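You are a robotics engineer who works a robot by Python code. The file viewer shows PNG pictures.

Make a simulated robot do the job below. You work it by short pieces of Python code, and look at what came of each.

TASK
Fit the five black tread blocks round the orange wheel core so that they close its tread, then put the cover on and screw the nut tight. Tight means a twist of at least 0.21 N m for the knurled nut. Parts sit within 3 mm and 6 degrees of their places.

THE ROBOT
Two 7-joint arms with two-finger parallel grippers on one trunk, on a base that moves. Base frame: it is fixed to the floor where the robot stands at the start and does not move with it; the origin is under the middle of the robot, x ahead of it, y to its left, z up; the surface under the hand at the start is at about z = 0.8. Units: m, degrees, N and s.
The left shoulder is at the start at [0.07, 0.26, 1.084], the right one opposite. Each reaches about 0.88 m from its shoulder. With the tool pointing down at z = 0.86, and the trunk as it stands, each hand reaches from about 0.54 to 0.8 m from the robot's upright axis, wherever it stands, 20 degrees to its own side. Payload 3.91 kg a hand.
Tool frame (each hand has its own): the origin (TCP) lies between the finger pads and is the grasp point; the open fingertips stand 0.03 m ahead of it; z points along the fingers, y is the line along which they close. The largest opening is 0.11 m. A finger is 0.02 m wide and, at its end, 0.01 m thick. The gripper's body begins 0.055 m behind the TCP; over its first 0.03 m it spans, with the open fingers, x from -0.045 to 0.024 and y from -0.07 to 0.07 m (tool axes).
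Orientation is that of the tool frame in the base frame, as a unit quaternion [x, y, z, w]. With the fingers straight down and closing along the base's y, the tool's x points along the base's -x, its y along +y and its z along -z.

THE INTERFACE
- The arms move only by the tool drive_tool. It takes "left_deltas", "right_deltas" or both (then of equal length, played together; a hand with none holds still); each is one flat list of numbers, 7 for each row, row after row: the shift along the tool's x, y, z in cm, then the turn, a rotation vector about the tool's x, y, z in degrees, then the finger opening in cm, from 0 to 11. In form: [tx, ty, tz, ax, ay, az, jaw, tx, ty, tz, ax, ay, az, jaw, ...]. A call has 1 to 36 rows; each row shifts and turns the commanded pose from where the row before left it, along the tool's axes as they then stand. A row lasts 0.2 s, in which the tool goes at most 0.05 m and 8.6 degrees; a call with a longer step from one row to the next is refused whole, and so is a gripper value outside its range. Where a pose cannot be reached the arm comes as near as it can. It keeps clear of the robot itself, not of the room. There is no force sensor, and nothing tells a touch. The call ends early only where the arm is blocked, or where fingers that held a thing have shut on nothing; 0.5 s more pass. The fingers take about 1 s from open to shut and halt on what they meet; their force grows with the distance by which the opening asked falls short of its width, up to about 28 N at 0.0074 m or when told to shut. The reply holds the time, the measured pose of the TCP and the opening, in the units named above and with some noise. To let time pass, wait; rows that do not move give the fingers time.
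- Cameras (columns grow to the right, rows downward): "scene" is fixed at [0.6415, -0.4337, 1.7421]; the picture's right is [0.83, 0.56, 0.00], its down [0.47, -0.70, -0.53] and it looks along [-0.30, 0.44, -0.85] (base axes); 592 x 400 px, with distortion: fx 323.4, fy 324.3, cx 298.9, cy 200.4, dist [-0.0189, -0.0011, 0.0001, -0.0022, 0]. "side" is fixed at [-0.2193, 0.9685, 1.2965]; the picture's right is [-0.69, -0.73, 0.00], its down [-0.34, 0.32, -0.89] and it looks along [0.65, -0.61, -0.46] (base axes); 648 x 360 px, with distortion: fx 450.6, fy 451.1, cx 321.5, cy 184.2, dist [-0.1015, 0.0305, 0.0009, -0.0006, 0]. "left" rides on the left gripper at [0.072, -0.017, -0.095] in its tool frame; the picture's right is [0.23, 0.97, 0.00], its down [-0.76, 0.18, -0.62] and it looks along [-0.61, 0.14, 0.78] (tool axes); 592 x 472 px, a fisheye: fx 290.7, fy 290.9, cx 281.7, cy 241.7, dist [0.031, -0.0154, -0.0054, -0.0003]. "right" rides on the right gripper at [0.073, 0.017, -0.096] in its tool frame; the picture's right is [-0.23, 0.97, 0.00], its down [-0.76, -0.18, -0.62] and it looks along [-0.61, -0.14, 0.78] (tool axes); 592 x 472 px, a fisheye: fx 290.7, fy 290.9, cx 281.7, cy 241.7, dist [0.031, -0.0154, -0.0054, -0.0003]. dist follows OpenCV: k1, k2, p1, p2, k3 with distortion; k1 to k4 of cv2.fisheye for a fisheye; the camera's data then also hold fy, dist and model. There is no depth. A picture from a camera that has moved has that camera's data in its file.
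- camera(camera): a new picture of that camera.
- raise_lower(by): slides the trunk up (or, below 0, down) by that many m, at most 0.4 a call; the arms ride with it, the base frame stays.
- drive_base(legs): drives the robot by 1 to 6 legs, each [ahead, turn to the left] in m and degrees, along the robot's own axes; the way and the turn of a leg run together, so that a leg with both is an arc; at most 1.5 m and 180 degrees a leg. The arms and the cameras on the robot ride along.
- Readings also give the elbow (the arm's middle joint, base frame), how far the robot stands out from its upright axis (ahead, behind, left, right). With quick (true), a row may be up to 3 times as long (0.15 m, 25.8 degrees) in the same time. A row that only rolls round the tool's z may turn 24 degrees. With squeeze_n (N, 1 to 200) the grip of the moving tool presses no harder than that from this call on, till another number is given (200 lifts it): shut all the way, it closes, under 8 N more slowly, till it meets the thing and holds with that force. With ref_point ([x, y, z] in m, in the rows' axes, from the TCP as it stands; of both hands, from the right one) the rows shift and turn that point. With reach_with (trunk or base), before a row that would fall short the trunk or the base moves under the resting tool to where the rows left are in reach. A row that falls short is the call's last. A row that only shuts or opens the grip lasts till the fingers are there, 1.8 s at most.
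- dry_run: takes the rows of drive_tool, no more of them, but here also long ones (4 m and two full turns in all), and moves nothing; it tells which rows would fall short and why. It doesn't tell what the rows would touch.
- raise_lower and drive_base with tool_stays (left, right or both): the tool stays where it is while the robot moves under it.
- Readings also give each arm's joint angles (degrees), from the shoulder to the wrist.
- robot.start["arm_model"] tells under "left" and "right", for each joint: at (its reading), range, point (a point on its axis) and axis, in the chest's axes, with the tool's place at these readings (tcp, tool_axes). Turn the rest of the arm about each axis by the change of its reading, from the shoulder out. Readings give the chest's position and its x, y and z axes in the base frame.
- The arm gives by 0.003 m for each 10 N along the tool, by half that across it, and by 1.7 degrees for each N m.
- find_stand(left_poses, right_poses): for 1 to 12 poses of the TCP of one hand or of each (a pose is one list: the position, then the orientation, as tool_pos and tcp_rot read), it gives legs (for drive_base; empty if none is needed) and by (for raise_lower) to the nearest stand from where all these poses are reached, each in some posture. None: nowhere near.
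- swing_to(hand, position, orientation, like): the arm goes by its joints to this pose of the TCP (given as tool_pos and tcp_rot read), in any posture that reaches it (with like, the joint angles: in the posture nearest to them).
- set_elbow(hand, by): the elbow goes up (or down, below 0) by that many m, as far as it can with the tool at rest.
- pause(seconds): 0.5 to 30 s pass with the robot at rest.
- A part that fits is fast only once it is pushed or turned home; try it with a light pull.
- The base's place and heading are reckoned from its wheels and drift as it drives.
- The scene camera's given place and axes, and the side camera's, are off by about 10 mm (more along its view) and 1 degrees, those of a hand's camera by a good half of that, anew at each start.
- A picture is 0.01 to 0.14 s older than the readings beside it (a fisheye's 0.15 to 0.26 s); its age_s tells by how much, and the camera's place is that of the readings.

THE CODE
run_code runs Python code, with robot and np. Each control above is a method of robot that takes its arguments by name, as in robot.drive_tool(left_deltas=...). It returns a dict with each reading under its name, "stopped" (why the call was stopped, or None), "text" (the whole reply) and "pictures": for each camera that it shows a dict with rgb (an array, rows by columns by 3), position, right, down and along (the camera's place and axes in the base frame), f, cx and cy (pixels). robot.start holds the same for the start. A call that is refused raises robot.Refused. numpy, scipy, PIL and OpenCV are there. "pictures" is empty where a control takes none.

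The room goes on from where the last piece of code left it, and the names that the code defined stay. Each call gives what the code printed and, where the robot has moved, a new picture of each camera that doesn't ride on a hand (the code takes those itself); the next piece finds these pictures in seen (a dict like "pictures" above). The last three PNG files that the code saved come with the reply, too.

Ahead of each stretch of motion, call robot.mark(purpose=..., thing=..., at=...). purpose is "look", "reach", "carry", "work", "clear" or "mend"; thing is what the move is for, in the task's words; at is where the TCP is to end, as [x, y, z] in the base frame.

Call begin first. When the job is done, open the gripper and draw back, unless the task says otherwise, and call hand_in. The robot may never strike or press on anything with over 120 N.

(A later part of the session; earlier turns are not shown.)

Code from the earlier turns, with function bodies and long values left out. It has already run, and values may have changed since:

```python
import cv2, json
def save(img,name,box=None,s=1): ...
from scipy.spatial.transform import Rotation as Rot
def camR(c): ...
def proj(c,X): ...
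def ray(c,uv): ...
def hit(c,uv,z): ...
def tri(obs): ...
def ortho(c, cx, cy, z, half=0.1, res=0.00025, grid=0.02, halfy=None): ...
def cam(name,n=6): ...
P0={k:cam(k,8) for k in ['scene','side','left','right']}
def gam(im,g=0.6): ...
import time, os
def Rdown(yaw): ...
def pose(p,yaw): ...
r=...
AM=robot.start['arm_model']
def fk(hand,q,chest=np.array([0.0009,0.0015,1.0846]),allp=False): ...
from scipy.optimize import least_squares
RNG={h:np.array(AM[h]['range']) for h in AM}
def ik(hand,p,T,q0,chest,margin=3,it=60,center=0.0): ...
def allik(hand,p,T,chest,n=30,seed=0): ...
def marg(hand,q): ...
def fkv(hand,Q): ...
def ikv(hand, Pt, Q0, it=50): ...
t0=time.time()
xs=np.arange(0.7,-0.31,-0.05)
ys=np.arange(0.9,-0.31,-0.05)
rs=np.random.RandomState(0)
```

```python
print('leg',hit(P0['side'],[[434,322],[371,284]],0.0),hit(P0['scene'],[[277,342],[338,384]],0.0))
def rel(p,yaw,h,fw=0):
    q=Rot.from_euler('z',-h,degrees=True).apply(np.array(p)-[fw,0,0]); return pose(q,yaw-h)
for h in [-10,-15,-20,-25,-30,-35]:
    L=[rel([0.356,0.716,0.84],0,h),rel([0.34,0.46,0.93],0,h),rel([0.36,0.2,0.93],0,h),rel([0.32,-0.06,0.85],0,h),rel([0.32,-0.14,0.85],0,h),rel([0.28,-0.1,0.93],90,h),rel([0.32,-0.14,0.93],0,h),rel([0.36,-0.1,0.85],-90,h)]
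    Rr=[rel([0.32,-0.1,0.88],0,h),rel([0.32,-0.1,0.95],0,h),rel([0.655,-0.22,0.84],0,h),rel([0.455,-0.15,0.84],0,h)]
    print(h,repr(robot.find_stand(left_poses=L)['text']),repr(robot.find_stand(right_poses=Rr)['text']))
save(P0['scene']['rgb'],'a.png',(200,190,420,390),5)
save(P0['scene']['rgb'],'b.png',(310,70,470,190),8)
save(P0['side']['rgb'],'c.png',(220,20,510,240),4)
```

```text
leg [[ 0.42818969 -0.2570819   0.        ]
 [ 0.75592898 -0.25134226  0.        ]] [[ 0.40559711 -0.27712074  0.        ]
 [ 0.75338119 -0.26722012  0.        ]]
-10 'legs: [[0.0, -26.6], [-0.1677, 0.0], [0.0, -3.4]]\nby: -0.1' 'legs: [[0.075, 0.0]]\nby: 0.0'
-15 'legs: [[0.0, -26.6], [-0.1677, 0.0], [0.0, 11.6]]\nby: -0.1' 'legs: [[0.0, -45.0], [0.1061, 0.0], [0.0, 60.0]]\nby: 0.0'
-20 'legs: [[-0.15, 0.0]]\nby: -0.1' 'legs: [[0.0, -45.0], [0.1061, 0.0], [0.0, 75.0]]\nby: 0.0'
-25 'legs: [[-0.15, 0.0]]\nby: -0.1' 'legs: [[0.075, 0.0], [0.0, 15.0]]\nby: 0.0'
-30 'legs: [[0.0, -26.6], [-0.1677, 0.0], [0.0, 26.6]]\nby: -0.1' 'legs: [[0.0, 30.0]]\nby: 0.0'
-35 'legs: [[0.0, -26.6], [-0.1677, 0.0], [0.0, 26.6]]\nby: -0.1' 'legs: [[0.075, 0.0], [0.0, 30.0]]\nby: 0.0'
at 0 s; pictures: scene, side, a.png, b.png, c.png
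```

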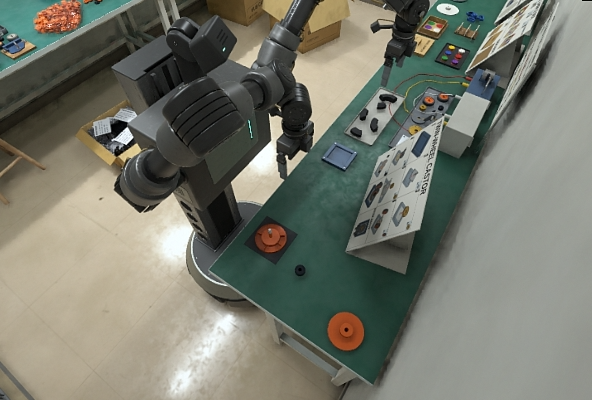

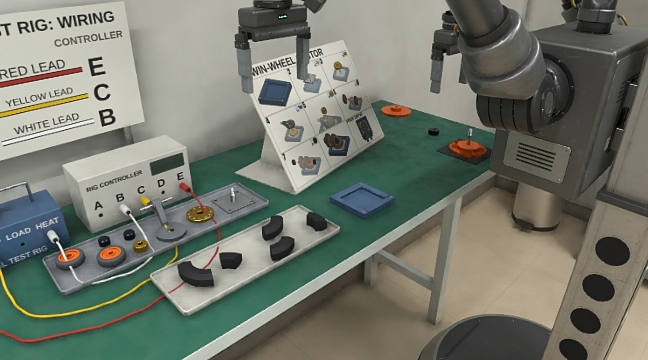

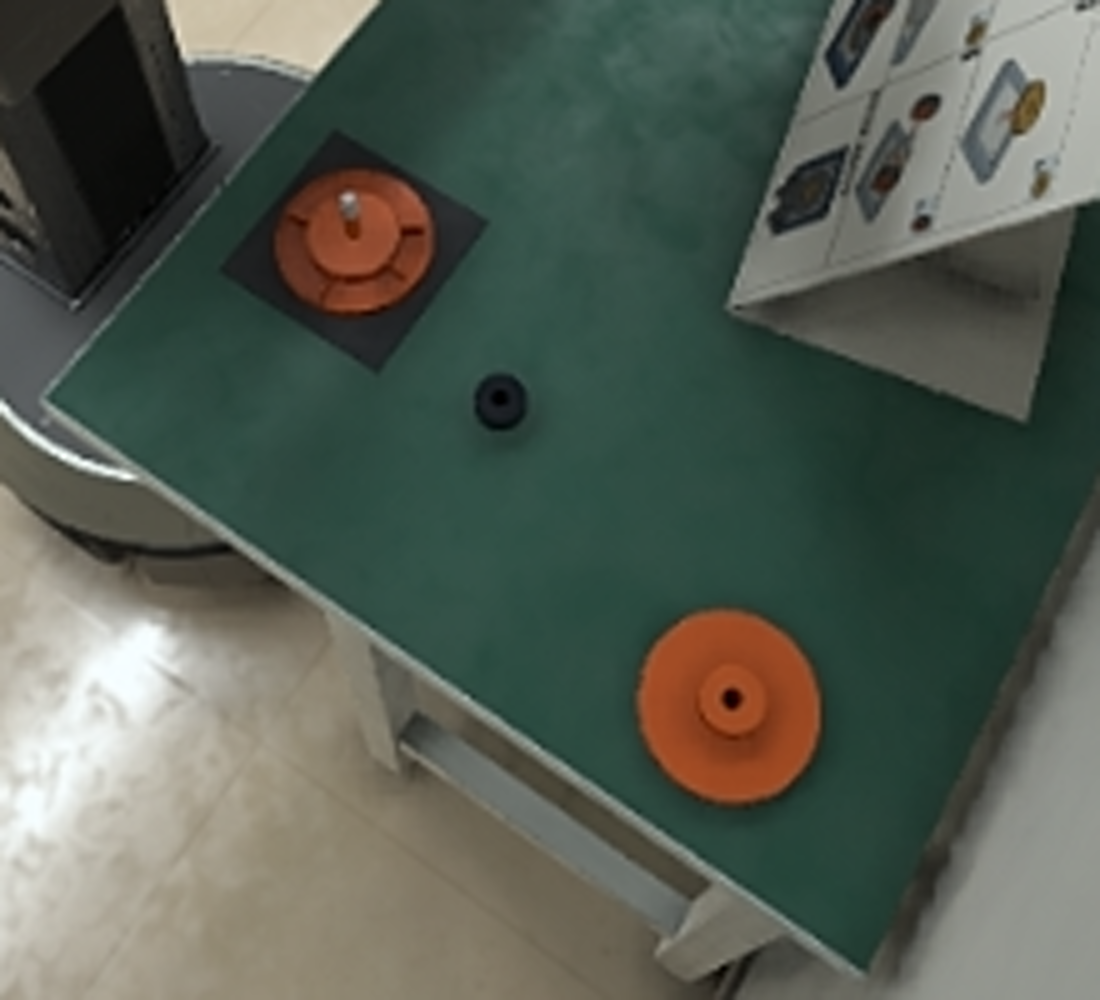

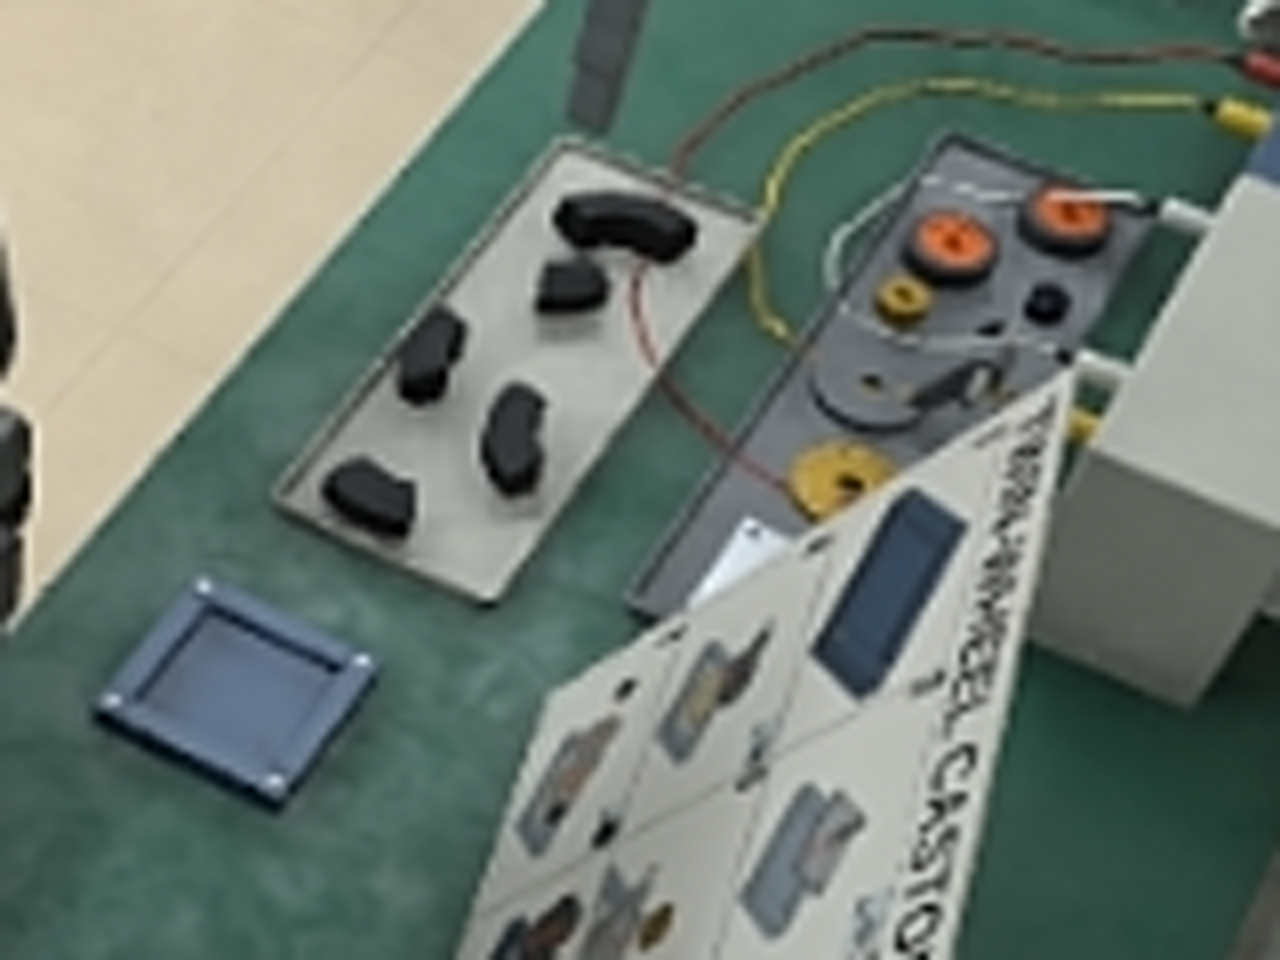

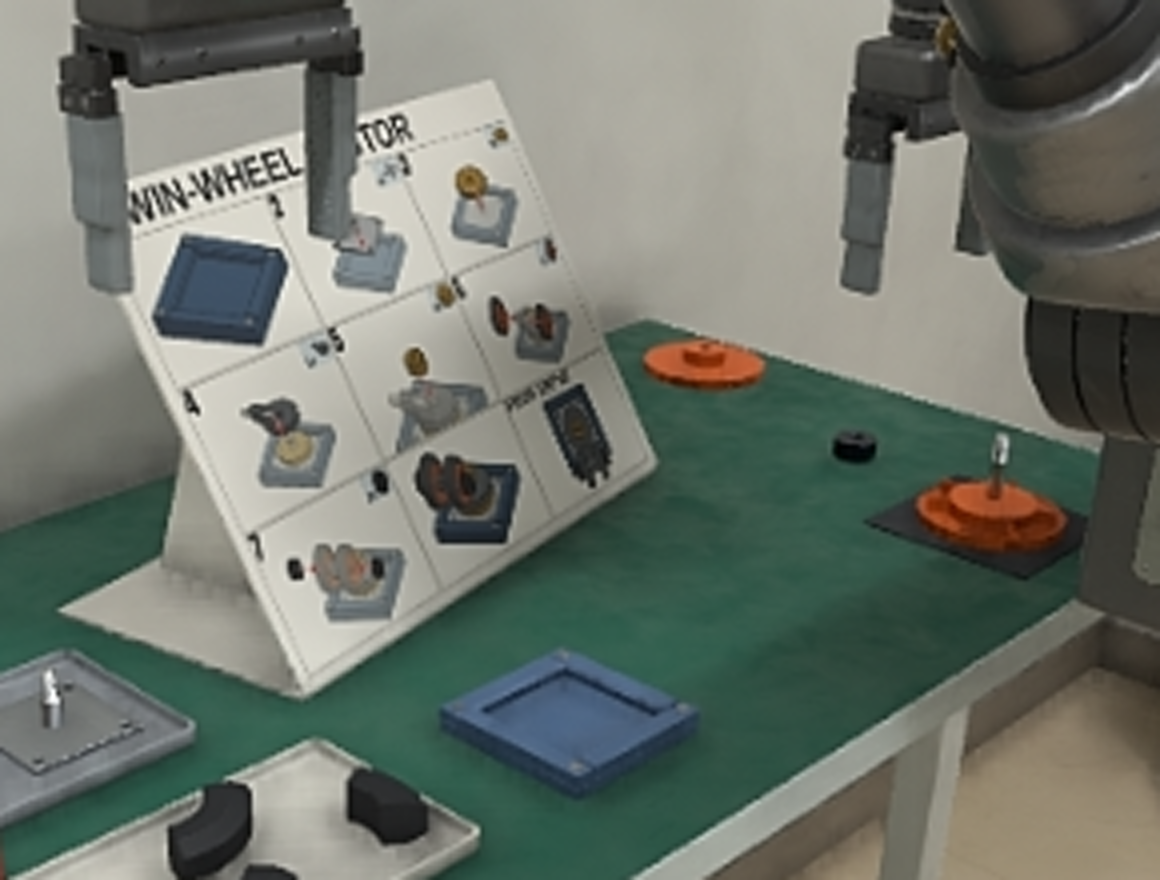

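```python
def okpose(hand,p,yaw,h,up,base=(0,0)):
    q=Rot.from_euler('z',-h,degrees=True).apply(np.array(p)-[base[0],base[1],up])
    r=robot.find_stand(**{hand+'_poses':[pose(q,yaw-h)]})
    if r.get('legs') is None: return 'none'
    return ('ok' if r['by']==0 else 'by%.2f'%r['by']) if len(r['legs'])==0 else 'legs'
t0=time.time()
TP=[([0.356,0.716,0.84],0),([0.34,0.46,0.93],0),([0.36,0.2,0.93],0),([0.36,0.05,0.93],0),([0.32,-0.06,0.85],0),([0.32,-0.14,0.85],0),([0.28,-0.1,0.85],90),([0.28,-0.1,0.93],90),([0.32,-0.14,0.93],0),([0.36,-0.1,0.85],-90)]
for h in [-20,-30,-40]:
  for up in [0.3]:
    print(h,up,[okpose('left',p,y,h,up) for p,y in TP],time.time()-t0)
```

```text
-20 0.3 ['legs', 'ok', 'ok', 'by0.10', 'ok', 'ok', 'ok', 'ok', 'ok', 'ok'] 2.5588908195495605
-30 0.3 ['legs', 'ok', 'ok', 'by0.10', 'ok', 'ok', 'ok', 'ok', 'by0.10', 'ok'] 6.0999932289123535
-40 0.3 ['legs', 'ok', 'ok', 'ok', 'ok', 'ok', 'ok', 'ok', 'by0.10', 'ok'] 9.027446746826172
at 0 s; pictures: scene, side
```

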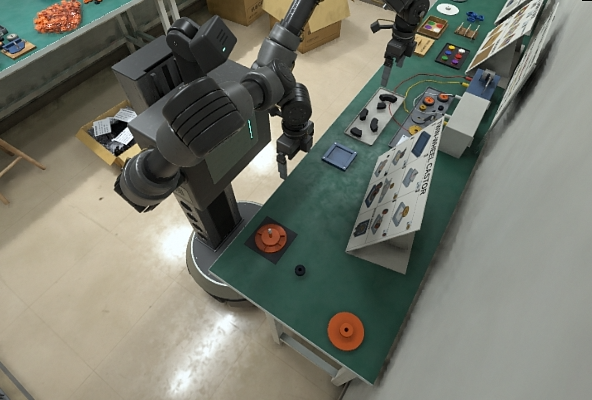

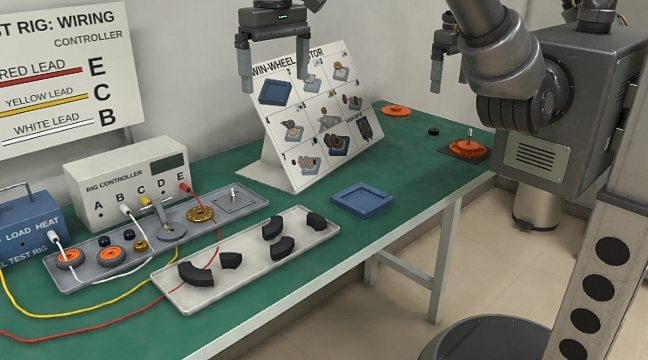

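```python
S=dict(robot.start)
def cur(hand): return np.array(S[hand+'_tool_pos']),Rot.from_quat(S[hand+'_tcp_rot'])
def rows_from(p0,R0,poses):
    out=[];p,R=np.array(p0),R0
    for p1,R1,j in poses:
        out+=list(R.inv().apply(np.array(p1)-p)*100)+list((R.inv()*R1).as_rotvec(degrees=True))+[j*100]
        p,R=np.array(p1),R1
    return [float(v) for v in out]
p0,R0=cur('left')
print(robot.dry_run(left_deltas=rows_from(p0,R0,[([0.05,0.78,0.7],Rdown(0),.05),([0.0,0.8,0.54],Rdown(0),.05),([0.0,0.8,0.6],Rdown(0),.05),([0.1,0.6,0.6],Rdown(0),.05),([0.22,0.35,0.6],Rdown(0),.05),([0.33,0.07,0.6],Rdown(0),.05)]))['text'])
for z in [0.54,0.60]:
    print('z',z)
    ys=[0.85,0.8,0.75,0.7,0.5,0.3,0.2,0.1,0.05,0.0,-0.05]
    print('     ',' '.join('%7.2f'%y for y in ys))
    for x in [0.55,0.45,0.35,0.25,0.1,-0.05]:
        print('%5.2f'%x,' '.join('%7s'%(okpose('left',[x,y,z],0,0,0) if np.hypot(x-.07,y-.26)<0.62 and (x>0.2 or y>0.4) else '-') for y in ys))
```

```text
left hand would fall short: row 6 (row 6: joint 5, 7 at its end (1 is at the shoulder); short by 0.222 m and 0.0 degrees; another posture of the arm reaches the last pose; with reach_with the robot looks for a place from which the rows are in reach)
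z 0.54
         0.85    0.80    0.75    0.70    0.50    0.30    0.20    0.10    0.05    0.00   -0.05
 0.55       -       -       -       - by-0.20 by-0.10 by-0.10 by-0.20 by-0.20    legs    legs
 0.45       -       -       -    legs by-0.10      ok      ok      ok by-0.10 by-0.10 by-0.10
 0.35       -    legs    legs by-0.20      ok      ok      ok      ok      ok      ok      ok
 0.25    legs    legs by-0.20 by-0.10      ok      ok      ok      ok      ok      ok      ok
 0.10    legs    legs by-0.10 by-0.10      ok       -       -       -       -       -       -
-0.05    legs    legs by-0.20 by-0.10      ok       -       -       -       -       -       -
z 0.6
         0.85    0.80    0.75    0.70    0.50    0.30    0.20    0.10    0.05    0.00   -0.05
 0.55       -       -       -       -    legs by-0.10 by-0.10 by-0.10    legs    legs    legs
 0.45       -       -       -    legs      ok      ok      ok      ok      ok      ok    legs
 0.35       -    legs    legs    legs      ok      ok      ok      ok      ok      ok      ok
 0.25    legs    legs    legs by-0.10      ok      ok      ok      ok      ok      ok      ok
 0.10    legs    legs by-0.10      ok      ok       -       -       -       -       -       -
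-0.05    legs    legs by-0.10      ok      ok       -       -       -       -       -       -
at 0 s; pictures: scene, side
```

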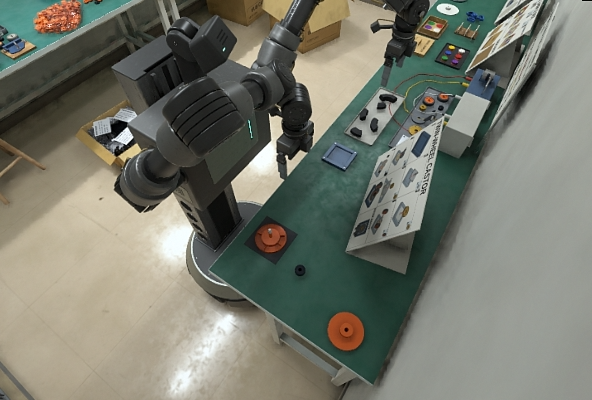

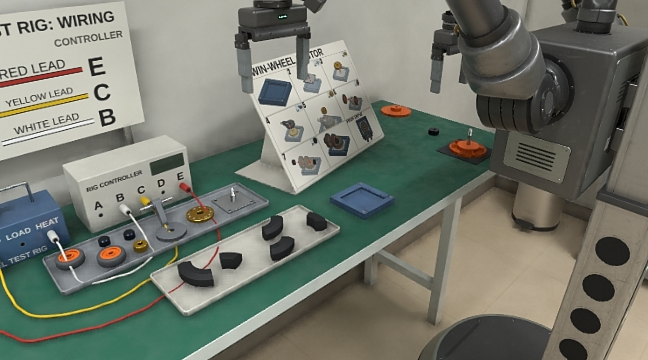

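```python
for h in [0,-10,-20,-28]:
  for z in [0.85,0.90,0.93]:
    print(h,z,[okpose('left',[0.321+0.04*np.cos(np.radians(a)),-0.102+0.04*np.sin(np.radians(a)),z],a-90,h,0.33) for a in [18,90,165,236,317]],[okpose('left',[x,y,z],0,h,0.33) for x,y in [(0.35,0),(0.36,0.1),(0.37,0.2),(0.37,0.3)]])
```

```text
0 0.85 ['by-0.10', 'ok', 'legs', 'legs', 'legs'] ['ok', 'ok', 'ok', 'ok']
0 0.9 ['ok', 'ok', 'legs', 'legs', 'legs'] ['ok', 'ok', 'ok', 'ok']
0 0.93 ['ok', 'ok', 'legs', 'legs', 'legs'] ['ok', 'ok', 'ok', 'ok']
-10 0.85 ['ok', 'ok', 'ok', 'legs', 'by-0.10'] ['ok', 'ok', 'ok', 'ok']
-10 0.9 ['ok', 'ok', 'ok', 'legs', 'ok'] ['ok', 'ok', 'ok', 'ok']
-10 0.93 ['ok', 'ok', 'ok', 'legs', 'ok'] ['ok', 'ok', 'ok', 'ok']
-20 0.85 ['ok', 'ok', 'ok', 'ok', 'ok'] ['ok', 'ok', 'ok', 'ok']
-20 0.9 ['ok', 'ok', 'ok', 'ok', 'ok'] ['ok', 'ok', 'ok', 'ok']
-20 0.93 ['ok', 'ok', 'ok', 'ok', 'ok'] ['ok', 'ok', 'by0.10', 'ok']
-28 0.85 ['ok', 'ok', 'ok', 'ok', 'ok'] ['ok', 'ok', 'ok', 'ok']
-28 0.9 ['ok', 'ok', 'ok', 'ok', 'ok'] ['ok', 'ok', 'ok', 'ok']
-28 0.93 ['ok', 'ok', 'ok', 'ok', 'ok'] ['ok', 'ok', 'by0.10', 'ok']
at 0 s; pictures: scene, side
```

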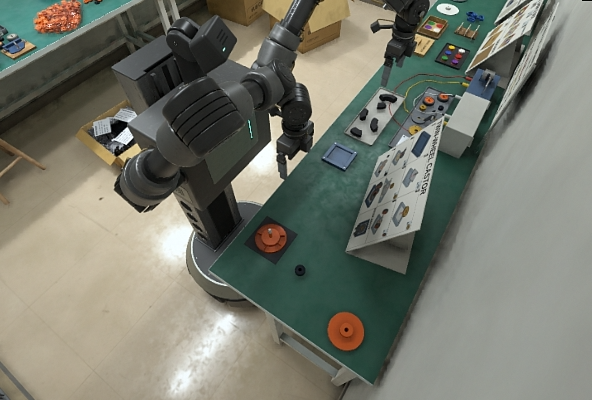

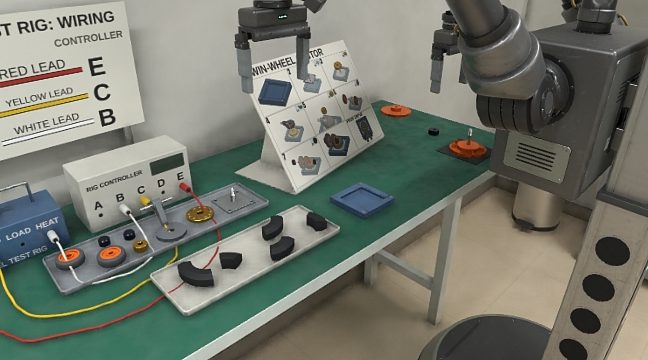

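```python
LOG=[]
def upd(r,show=True):
    for k,v in r.items():
        if k not in('pictures',): S[k]=v
    LOG.append({k:v for k,v in r.items() if k!='pictures'})
    if show: print(r['text'])
    return r
V={}  # views
def snap(tag,names=('left','right','scene','side'),n=6):
    V[tag]={k:cam(k,n) for k in names}; V[tag]['S']=dict(S); return V[tag]
V['start']=dict(P0); V['start']['S']=dict(S)
robot.mark(purpose='reach',thing='tread blocks (stand between tray and wheel core)',at=[0.58,0.25,1.44])
upd(robot.raise_lower(by=0.33),False); snap('up')
upd(robot.drive_base(legs=[[0,-28]])); v=snap('turned')
save(v['left']['rgb'],'l.png',s=2);save(v['right']['rgb'],'r.png',s=2)
```

```text
time: 6.8
left_tool_pos: [0.5815, 0.2524, 1.4422]
left_tcp_rot: [0.24, 0.971, 0.0, 0.0]
left_width: 0.1099
left_joint angles: [-7.6, 140.8, 11.0, 103.3, -73.8, 48.2, 119.3]
left_elbow: [0.3531, 0.3734, 1.7019]
right_tool_pos: [0.3045, -0.0924, 1.373]
right_tcp_rot: [0.24, 0.971, 0.0, 0.0]
right_width: 0.11
right_joint angles: [142.0, -6.3, -97.0, 113.0, -53.0, 41.2, -139.9]
right_elbow: [0.1796, -0.3063, 1.7069]
trunk travel left (down, up): [-0.924, 0.016]
robot x, y, heading: [0.0003, 0.0005, -28.0]
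stands out: [0.449, 0.284, 0.573, 0.324]
chest position: [0.0007, -0.0003, 1.4141]
chest axes: [[0.8845, -0.4666, -0.0006], [0.4666, 0.8845, 0.0006], [0.0002, -0.0008, 1.0]]
at 7 s; pictures: scene, side, l.png, r.png
```

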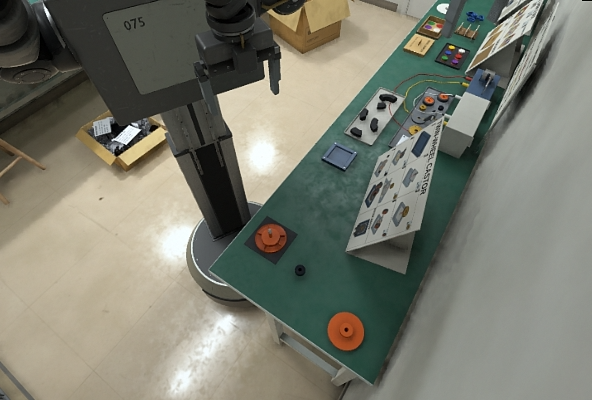

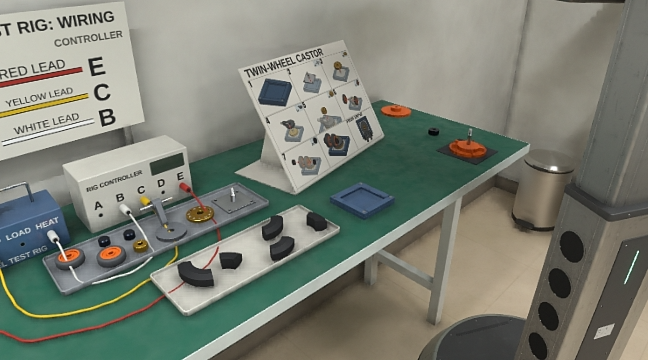

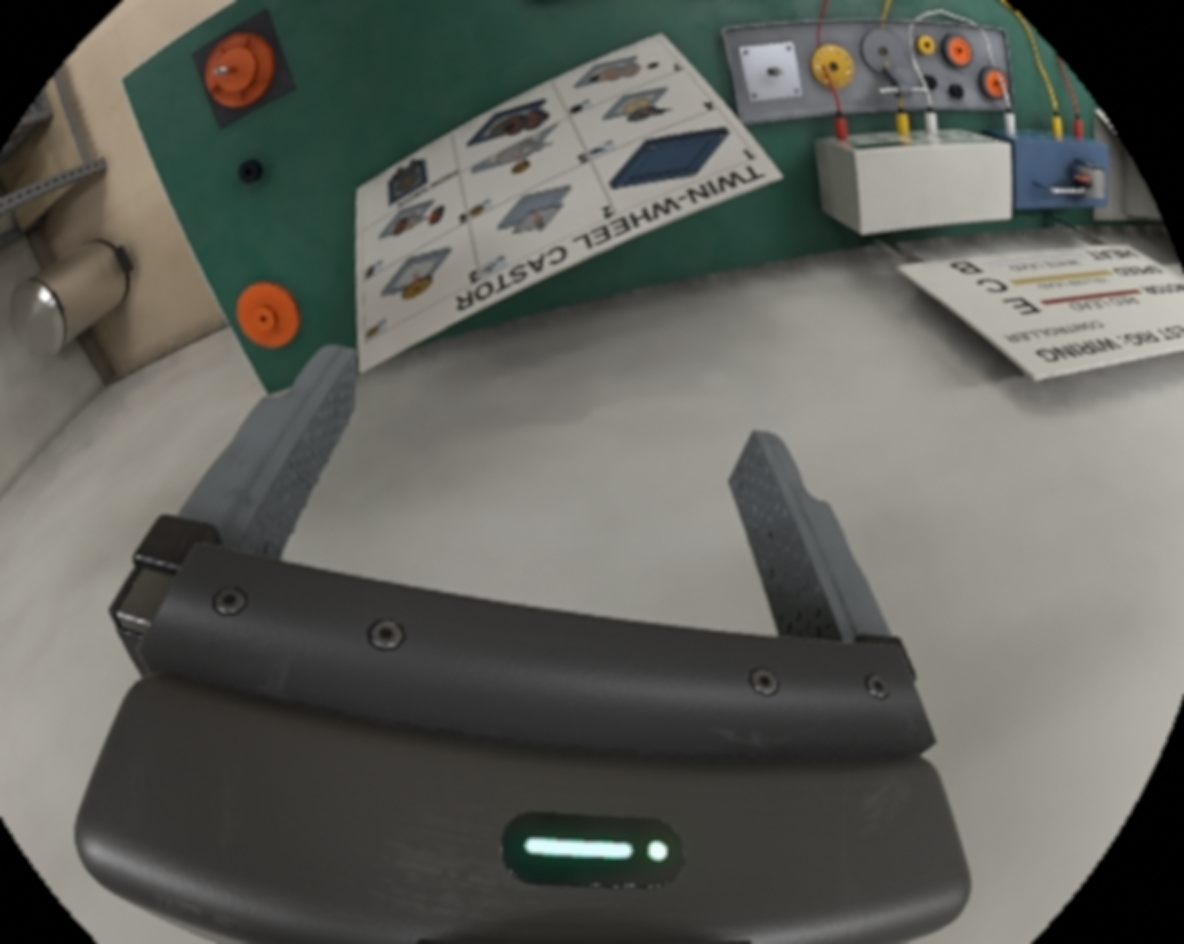

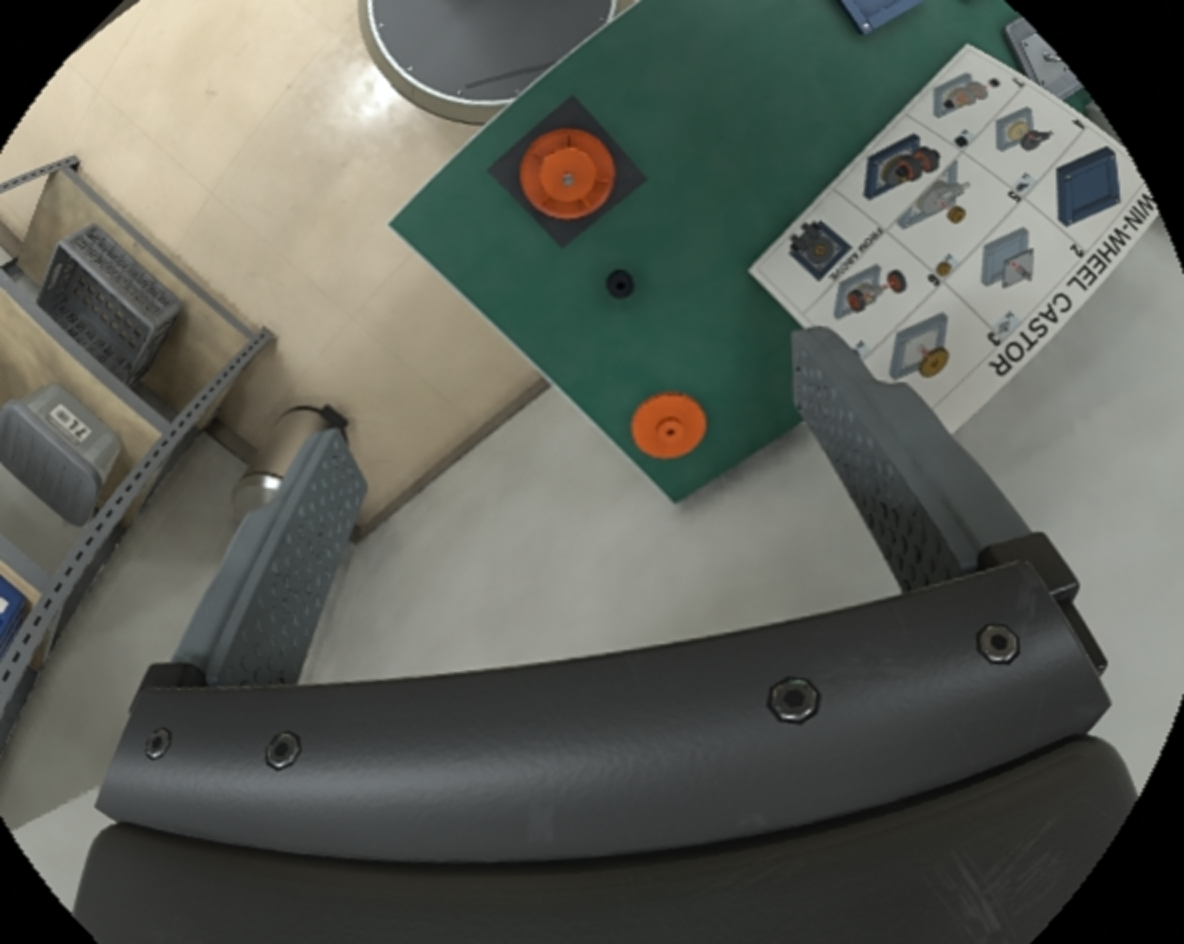

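```python
def Z(d,x0=0,y0=0,s=2): return {k:((u+.5)/s-.5+x0,(v+.5)/s-.5+y0) for k,(u,v) in d.items()}
OBS={}
OBS[('start','scene')]={**Z(dict(m01=(333,130),m11=(489,221),m10=(378,373),m00=(221,270),tn=(43,398),tf=(863,972),nut=(500,398),cov=(731,698),stud=(348,200),BR=(726,307)),200,190,5),
 **Z(dict(s01=(204,586),s11=(362,661),s10=(274,780),s00=(113,701),BL=(551,694),TL=(1078,360)),310,70,8),**Z(dict(TR=(878,680)),200,60,4)}
OBS[('start','side')]={**Z(dict(s10=(562,656),s00=(683,711),s01=(578,767),BL=(305,692),BR=(657,462),TR=(492,78),tf=(648,320),m11=(866,521),m01=(1025,578),stud=(1001,436),nut=(855,437),cov=(705,346)),220,20,4),'TL':(238,68.5),'tn':(529,143)}
OBS[('start','right')]=Z(dict(m01=(373,182),m11=(441,368),m10=(281,412),m00=(203,254),tn=(71,273),s00=(928,144),s01=(1032,145),s11=(1028,268),s10=(928,278),BR=(548,539),BL=(1042,360),cov=(376,667),stud=(277,352)))
OBS[('start','left')]=Z(dict(s00=(277,26),s01=(396,31),s11=(378,153),s10=(264,144),BL=(421,267),BR=(30,313)))
OBS[('turned','left')]=Z(dict(m01=(270,11),m11=(297,90),m10=(223,129),m00=(192,53),tn=(124,78),tf=(270,393),nut=(248,171),cov=(262,318),BR=(356,187),BL=(663,34),TL=(783,178),TR=(361,372),stud=(218,72)))
OBS[('turned','right')]=Z(dict(m01=(572,95),m11=(648,180),m10=(563,248),m00=(488,171),tn=(390,224),tf=(677,503),nut=(621,285),cov=(670,432),stud=(568,180),BR=(748,270),BL=(968,44)))
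CAL={k:np.zeros(6) for k in ['left','right','scene','side']}
def orthn(M):
    u,s,vt=np.linalg.svd(M); return u@vt
def adj(c,d,e=None):
    # d: offset in the camera's own axes (m, rad); e: small world correction about the camera
    R=orthn(camR(c)); o=dict(c); o['position']=c['position']+d[:3]@R
    R=cv2.Rodrigues(np.array(d[3:],float))[0].T@R
    if e is not None:
        o['position']=o['position']+e[:3]; R=R@cv2.Rodrigues(np.array(e[3:],float))[0].T
    o['right'],o['down'],o['along']=R; return o
def odo(c,b):
    o=dict(c);Rz=cv2.Rodrigues(np.array([0,0,b[2]]))[0]
    o['position']=Rz@c['position']+[b[0],b[1],0]
    for k in['right','down','along']:o[k]=Rz@c[k]
    return o
names=sorted({k for o in OBS.values() for k in o})
X0={n:tri([(V[t][c],np.array(o[n])) for (t,c),o in OBS.items() if n in o])[0] for n in names}
cn=['left','right','scene','side']
def res(x):
    cal={c:x[6*i:6*i+6] for i,c in enumerate(cn)}; b=x[24:27]; X=dict(zip(names,x[27:].reshape(-1,3))); r=[]
    for (t,c),o in OBS.items():
        cc=adj(V[t][c],cal[c])
        if t=='start' and c in('left','right'): cc=odo(cc,b)
        r.append((proj(cc,[X[k] for k in o])-np.array(list(o.values()))).ravel()/0.5)
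    for c in cn: r.append(cal[c]/(np.r_[[.004]*3,[.007]*3]*(1 if c in('left','right') else 2)))
    r.append(b/[.003,.003,.007])
    zs=np.array([X[k][2] for k in['m00','m01','m10','m11','tn','tf']]); r.append((zs-zs.mean())/0.001)
    return np.concatenate(r)
so=least_squares(res,np.r_[np.zeros(27),np.array([X0[n] for n in names]).ravel()],loss='soft_l1',x_scale=0.01)
sd=np.sqrt(np.diag(np.linalg.inv(so.jac.T@so.jac)))
np.set_printoptions(precision=4,suppress=True,linewidth=160)
for i,c in enumerate(cn): CAL[c]=so.x[6*i:6*i+6]; print(c,CAL[c],sd[6*i:6*i+6])
ODO=so.x[24:27];print(ODO,np.sqrt(np.mean(so.fun**2)))
PT=dict(zip(names,so.x[27:].reshape(-1,3)))
for i,n in enumerate(names): print(n,PT[n],sd[27+3*i:30+3*i])
# noise of the given camera poses
cs=[robot.camera(camera='left')['pictures']['left'] for i in range(6)]
print(np.array([np.r_[c['position'],c['along'],c['right']] for c in cs]))
print(robot.camera(camera='left').keys())
```

```text
left [ 0.0011 -0.0021 -0.0153 -0.0005 -0.0049 -0.0028] [0.0029 0.0031 0.0047 0.0036 0.0044 0.0039]
right [ 0.0001 -0.      0.0037  0.0048 -0.0009  0.0044] [0.0029 0.0028 0.0047 0.0034 0.0042 0.0039]
scene [ 0.0014 -0.0027  0.0022  0.0079  0.0079 -0.001 ] [0.0052 0.0059 0.0042 0.0051 0.005  0.0048]
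side [ 0.0011 -0.0038  0.0034 -0.0097  0.0048  0.0007] [0.0052 0.0046 0.0057 0.0033 0.0046 0.0042]
[-0.0006 -0.0031  0.0008] 0.712035407584301
BL [0.4562 0.4011 0.811 ] [0.0042 0.0039 0.0047]
BR [ 0.5376 -0.0071  0.8133] [0.0042 0.0036 0.0049]
TL [0.6023 0.4314 1.0685] [0.0041 0.0038 0.0044]
TR [0.6862 0.0226 1.0682] [0.004  0.0035 0.0045]
cov [ 0.6538 -0.21    0.8282] [0.0046 0.0038 0.0053]
m00 [ 0.2598 -0.1612  0.8078] [0.004  0.0034 0.0052]
m01 [ 0.2591 -0.0378  0.807 ] [0.0039 0.0033 0.0051]
m10 [ 0.3825 -0.1605  0.8077] [0.0041 0.0034 0.0051]
m11 [ 0.3822 -0.0376  0.8076] [0.004  0.0034 0.0051]
nut [ 0.4558 -0.1365  0.8223] [0.0042 0.0035 0.0052]
s00 [0.2905 0.2758 0.8197] [0.0039 0.0037 0.0046]
s01 [0.2902 0.3608 0.8196] [0.004  0.0038 0.0046]
s10 [0.376  0.2761 0.8197] [0.004  0.0037 0.0046]
s11 [0.3752 0.3621 0.82  ] [0.0041 0.0038 0.0046]
stud [ 0.3205 -0.0993  0.871 ] [0.0039 0.0033 0.0049]
tf [ 0.7758 -0.2819  0.807 ] [0.0052 0.0042 0.0052]
tn [ 0.2237 -0.2839  0.8064] [0.0042 0.0035 0.0053]
[[ 0.5093  0.272   1.5374  0.6016 -0.1572 -0.7832  0.2538  0.9672  0.0008]
 [ 0.5093  0.272   1.5374  0.6016 -0.1572 -0.7832  0.2538  0.9672  0.0008]
 [ 0.5093  0.272   1.5374  0.6016 -0.1572 -0.7832  0.2538  0.9672  0.0008]
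 [ 0.5093  0.272   1.5374  0.6016 -0.1572 -0.7832  0.2538  0.9672  0.0008]
 [ 0.5093  0.272   1.5374  0.6016 -0.1572 -0.7832  0.2538  0.9672  0.0008]
 [ 0.5093  0.272   1.5374  0.6016 -0.1572 -0.7832  0.2538  0.9672  0.0008]]
dict_keys(['stopped', 'text', 'taken', 'pictures'])
at 7 s; pictures: none, as the robot has not moved
```

```python
def toolcam(hand,cal=None):
    # camera in tool frame (mean over the views so far)
    c=dict(TC[hand]); return adj(c,CAL[hand] if cal is None else cal)
TC={}
for h in['left','right']:
    acc=[]
    for t in ['start','up','turned']:
        s=V[t]['S'];R=Rot.from_quat(s[h+'_tcp_rot']);c=V[t][h]
        acc.append(R.inv().apply([c['position']-s[h+'_tool_pos'],c['right'],c['down'],c['along']]))
        print(acc[-1].ravel())
    a=np.mean(acc,0); TC[h]=dict(V['turned'][h]); TC[h]['position']=a[0]; TC[h]['right'],TC[h]['down'],TC[h]['along']=orthn(a[1:])
def zoom(img,box,s,pts=(),lines=(),g=1,cols=None):
    x0,y0,x1,y1=box; im=cv2.resize(gam(img[y0:y1,x0:x1],g),None,fx=s,fy=s,interpolation=cv2.INTER_CUBIC)
    f=lambda p:((np.asarray(p)-[x0,y0]+.5)*s-.5)
    for p in pts: cv2.circle(im,tuple(int(round(a*16)) for a in f(p)),32,(255,0,0),-1,cv2.LINE_AA,4)
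    C=cols or [(0,255,255),(255,255,0),(255,0,255),(0,255,0),(80,80,255),(255,255,255)]
    for i,l in enumerate(lines): cv2.polylines(im,[np.round(f(l)*16).astype(np.int32)],False,C[i%len(C)],1,cv2.LINE_AA,4)
    return im
def fing(w):
    return [np.array([[-.01,s*w/2,-.04],[-.01,s*w/2,.03],[.01,s*w/2,.03],[.01,s*(w/2+.01),.03],[.01,s*w/2,.03],[.01,s*w/2,-.04]]) for s in(-1,1)]
for h in['left','right']:
    c=toolcam(h); save(zoom(c['rgb'],(60,140,520,350),3,lines=[proj(c,l) for l in fing(.11)],g=.8),h[0]+'.png')
```

```text
[ 0.0728 -0.0169 -0.0949  0.2265  0.974   0.0008 -0.7595  0.1772 -0.6259 -0.6098  0.1411  0.7799]
[ 0.0732 -0.0169 -0.0955  0.2272  0.9739  0.0025 -0.7593  0.1786 -0.6257 -0.6098  0.1402  0.78  ]
[ 0.073  -0.0163 -0.0952  0.226   0.9741 -0.0008 -0.763   0.1765 -0.6218 -0.6056  0.1412  0.7832]
[ 0.0727  0.0175 -0.0951 -0.2304  0.9731 -0.0011 -0.7605 -0.1808 -0.6236 -0.607  -0.1428  0.7817]
[ 0.0736  0.0181 -0.0953 -0.2285  0.9736  0.0004 -0.7611 -0.1784 -0.6236 -0.607  -0.1427  0.7817]
[ 0.0746  0.0168 -0.0947 -0.2274  0.9738 -0.0007 -0.7619 -0.1783 -0.6227 -0.6064 -0.141   0.7825]
at 7 s; pictures: l.png, r.png
```

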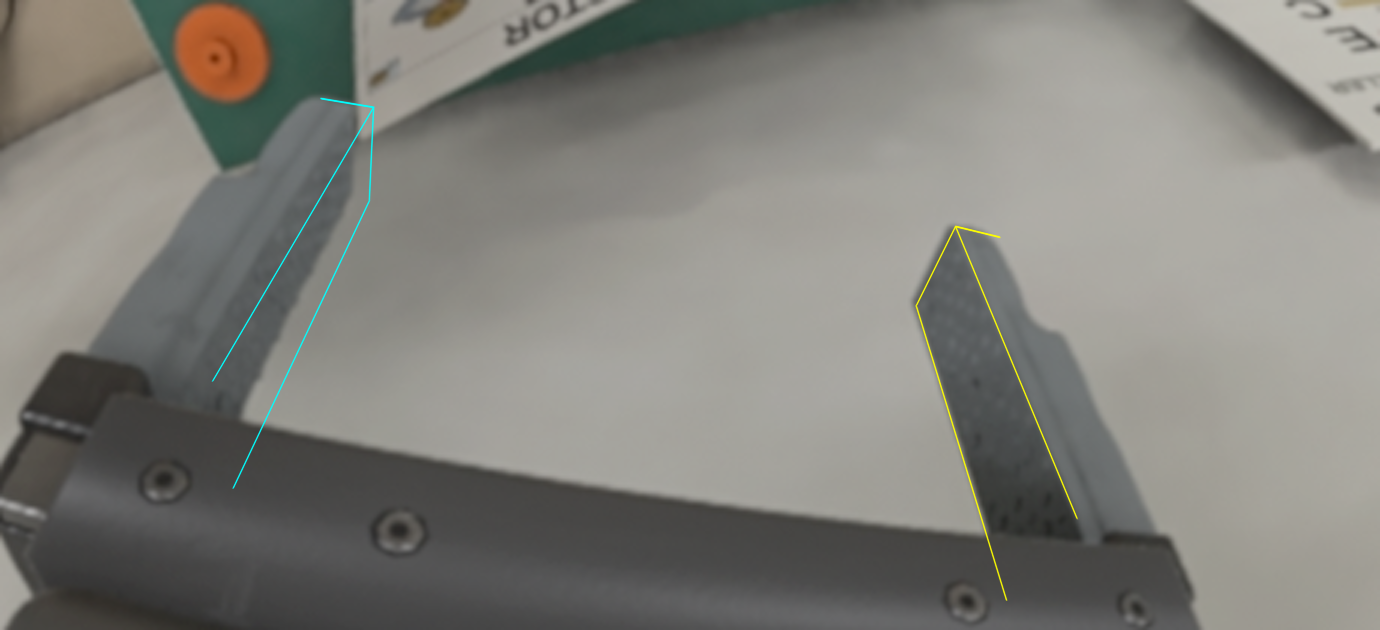

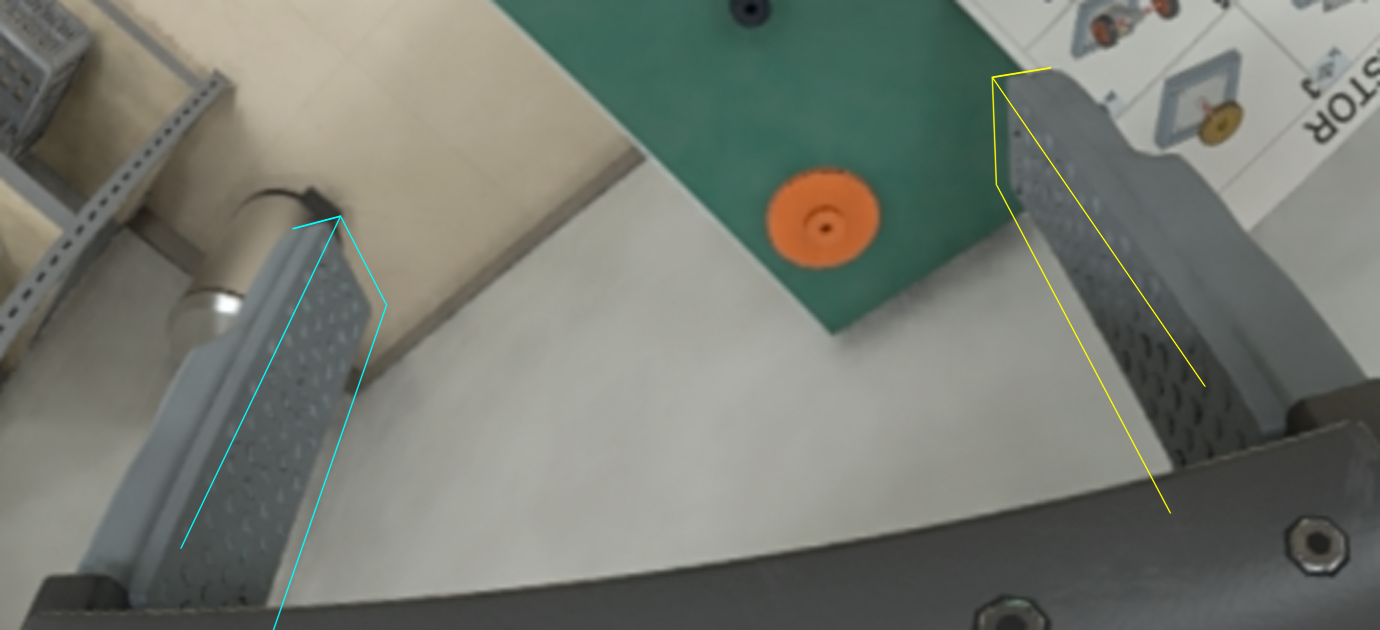

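```python
FO={'left':Z(dict(a=(356,104),b=(352,198),c=(955,225),d=(913,305),s0=(163,480),s1=(399,531),s2=(967,602),s3=(1135,608)),60,140,3),
    'right':{**Z(dict(a=(327,217),b=(372,313),c=(1008,80),d=(1010,190)),60,140,3),**Z(dict(s0=(158,742),s1=(283,750),s2=(794,699),s3=(997,643)))}}
def fres(cal,g):
    xs,zs,y1,y2,hw,zt=g
    M=dict(a=[hw,-.055,zt],b=[-hw,-.055,zt],c=[hw,.055,zt],d=[-hw,.055,zt],s0=[xs,-y2,zs],s1=[xs,-y1,zs],s2=[xs,y1,zs],s3=[xs,y2,zs])
    r=[(proj(toolcam(h,cal[h]),[M[k] for k in FO[h]])-np.array(list(FO[h].values()))).ravel()/0.7 for h in FO]
    return np.concatenate(r+[[(hw-.01)/.001,(zt-.03)/.001]])
def res2(x):
    return np.r_[res(x[:-6]),fres({c:x[6*i:6*i+6] for i,c in enumerate(cn)},x[-6:])]
so2=least_squares(res2,np.r_[so.x,0.024,-0.06,0.04,0.065,.01,.03],loss='soft_l1',x_scale=0.01,f_scale=2)
sd=np.sqrt(np.diag(np.linalg.inv(so2.jac.T@so2.jac)))
for i,c in enumerate(cn): CAL[c]=so2.x[6*i:6*i+6]; print(c,CAL[c],sd[6*i:6*i+6])
ODO=so2.x[24:27];GP=so2.x[-6:];print(ODO,GP,np.sqrt(np.mean(so2.fun**2)));print(so2.fun[-34:].round(1))
PT=dict(zip(names,so2.x[27:-6].reshape(-1,3)))
for i,n in enumerate(names): print(n,PT[n],sd[27+3*i:30+3*i])
def C(t,c):
    cc=adj(V[t][c],CAL[c])
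    if t in('start','up') and c in('left','right'): cc=odo(cc,ODO)
    return cc
def circ(c,r,z,a0=0,a1=360,n=73):
    a=np.radians(np.linspace(a0,a1,n)); return np.c_[c[0]+r*np.cos(a),c[1]+r*np.sin(a),np.full(n,z)]
def view(c,X,half,size=600,lines=(),g=.8,pts=()):
    uv=proj(c,X); h=int(half*c['f']/np.linalg.norm(np.array(X)-c['position']))+1
    H,W=c['rgb'].shape[:2]; h=min(h,H//2)
    x0=int(np.clip(uv[0]-h,0,W-2*h)); y0=int(np.clip(uv[1]-h,0,H-2*h))
    im=zoom(c['rgb'],(x0,y0,x0+2*h,y0+2*h),size/(2*h),lines=[proj(c,l) for l in lines],g=g,pts=[proj(c,p) for p in pts])
    return cv2.resize(im,(size,size))
cc0=PT['stud'][:2]; zt=PT['m00'][2]
L=[circ(cc0,.030,zt+.021),circ(cc0,.052,zt+.009)]
ims=[view(C(t,c),[*cc0,zt+.02],0.075,500,L) for t,c in[('start','right'),('turned','side'),('turned','scene'),('turned','left'),('turned','right'),('up','right')]]
save(np.vstack([np.hstack(ims[:3]),np.hstack(ims[3:])]),'a.png')
```

```text
left [ 0.002  -0.0021 -0.0114 -0.0002 -0.0002 -0.0023] [0.0003 0.0007 0.0009 0.0027 0.0018 0.0014]
right [-0.0008 -0.0014  0.0102  0.0063  0.0054  0.0041] [0.0003 0.0007 0.0008 0.0028 0.0016 0.0013]
scene [ 0.0032  0.0027  0.0032  0.0088  0.0091 -0.0053] [0.0043 0.0045 0.0025 0.0043 0.0042 0.0027]
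side [ 0.0016 -0.0003  0.0009 -0.012   0.0006  0.0019] [0.0033 0.0029 0.0033 0.0028 0.003  0.0029]
[-0.0008 -0.0022  0.0006] [ 0.023  -0.0622  0.0251  0.0456  0.0099  0.0298] 0.7042227548696441
[ 0.3 -0.3  0.5  0.1 -1.  -0.  -0.   0.1  0.3 -0.5 -0.3 -0.4 -0.1  0.4  0.5  1.2 -0.8  2.3  0.7  0.2  0.1 -1.1  0.3 -0.7  0.2  0.4 -0.  -0.4 -0.3 -0.1  0.
  0.  -0.1 -0.2]
BL [0.4586 0.4047 0.8046] [0.0016 0.0013 0.0015]
BR [ 0.5414 -0.0054  0.8057] [0.0017 0.0013 0.0018]
TL [0.6052 0.4346 1.0638] [0.0013 0.0013 0.002 ]
TR [0.6904 0.0243 1.0624] [0.0014 0.0014 0.002 ]
cov [ 0.6589 -0.2087  0.8197] [0.0018 0.0015 0.002 ]
m00 [ 0.2631 -0.1611  0.7994] [0.0016 0.0013 0.0019]
m01 [ 0.2621 -0.0374  0.7985] [0.0015 0.0012 0.0018]
m10 [ 0.3863 -0.1599  0.7992] [0.0016 0.0014 0.0019]
m11 [ 0.3857 -0.0366  0.7993] [0.0015 0.0012 0.0018]
nut [ 0.4598 -0.1357  0.8142] [0.0016 0.0014 0.0021]
s00 [0.2924 0.278  0.8129] [0.0016 0.0014 0.0014]
s01 [0.2918 0.3636 0.8131] [0.0017 0.0014 0.0014]
s10 [0.3785 0.2786 0.8129] [0.0016 0.0013 0.0014]
s11 [0.3774 0.3652 0.8135] [0.0017 0.0014 0.0015]
stud [ 0.3238 -0.0988  0.8633] [0.0014 0.0012 0.0018]
tf [ 0.782  -0.2804  0.7984] [0.0022 0.0019 0.002 ]
tn [ 0.2273 -0.2841  0.7977] [0.0016 0.0015 0.0019]
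at 7 s; pictures: a.png
```

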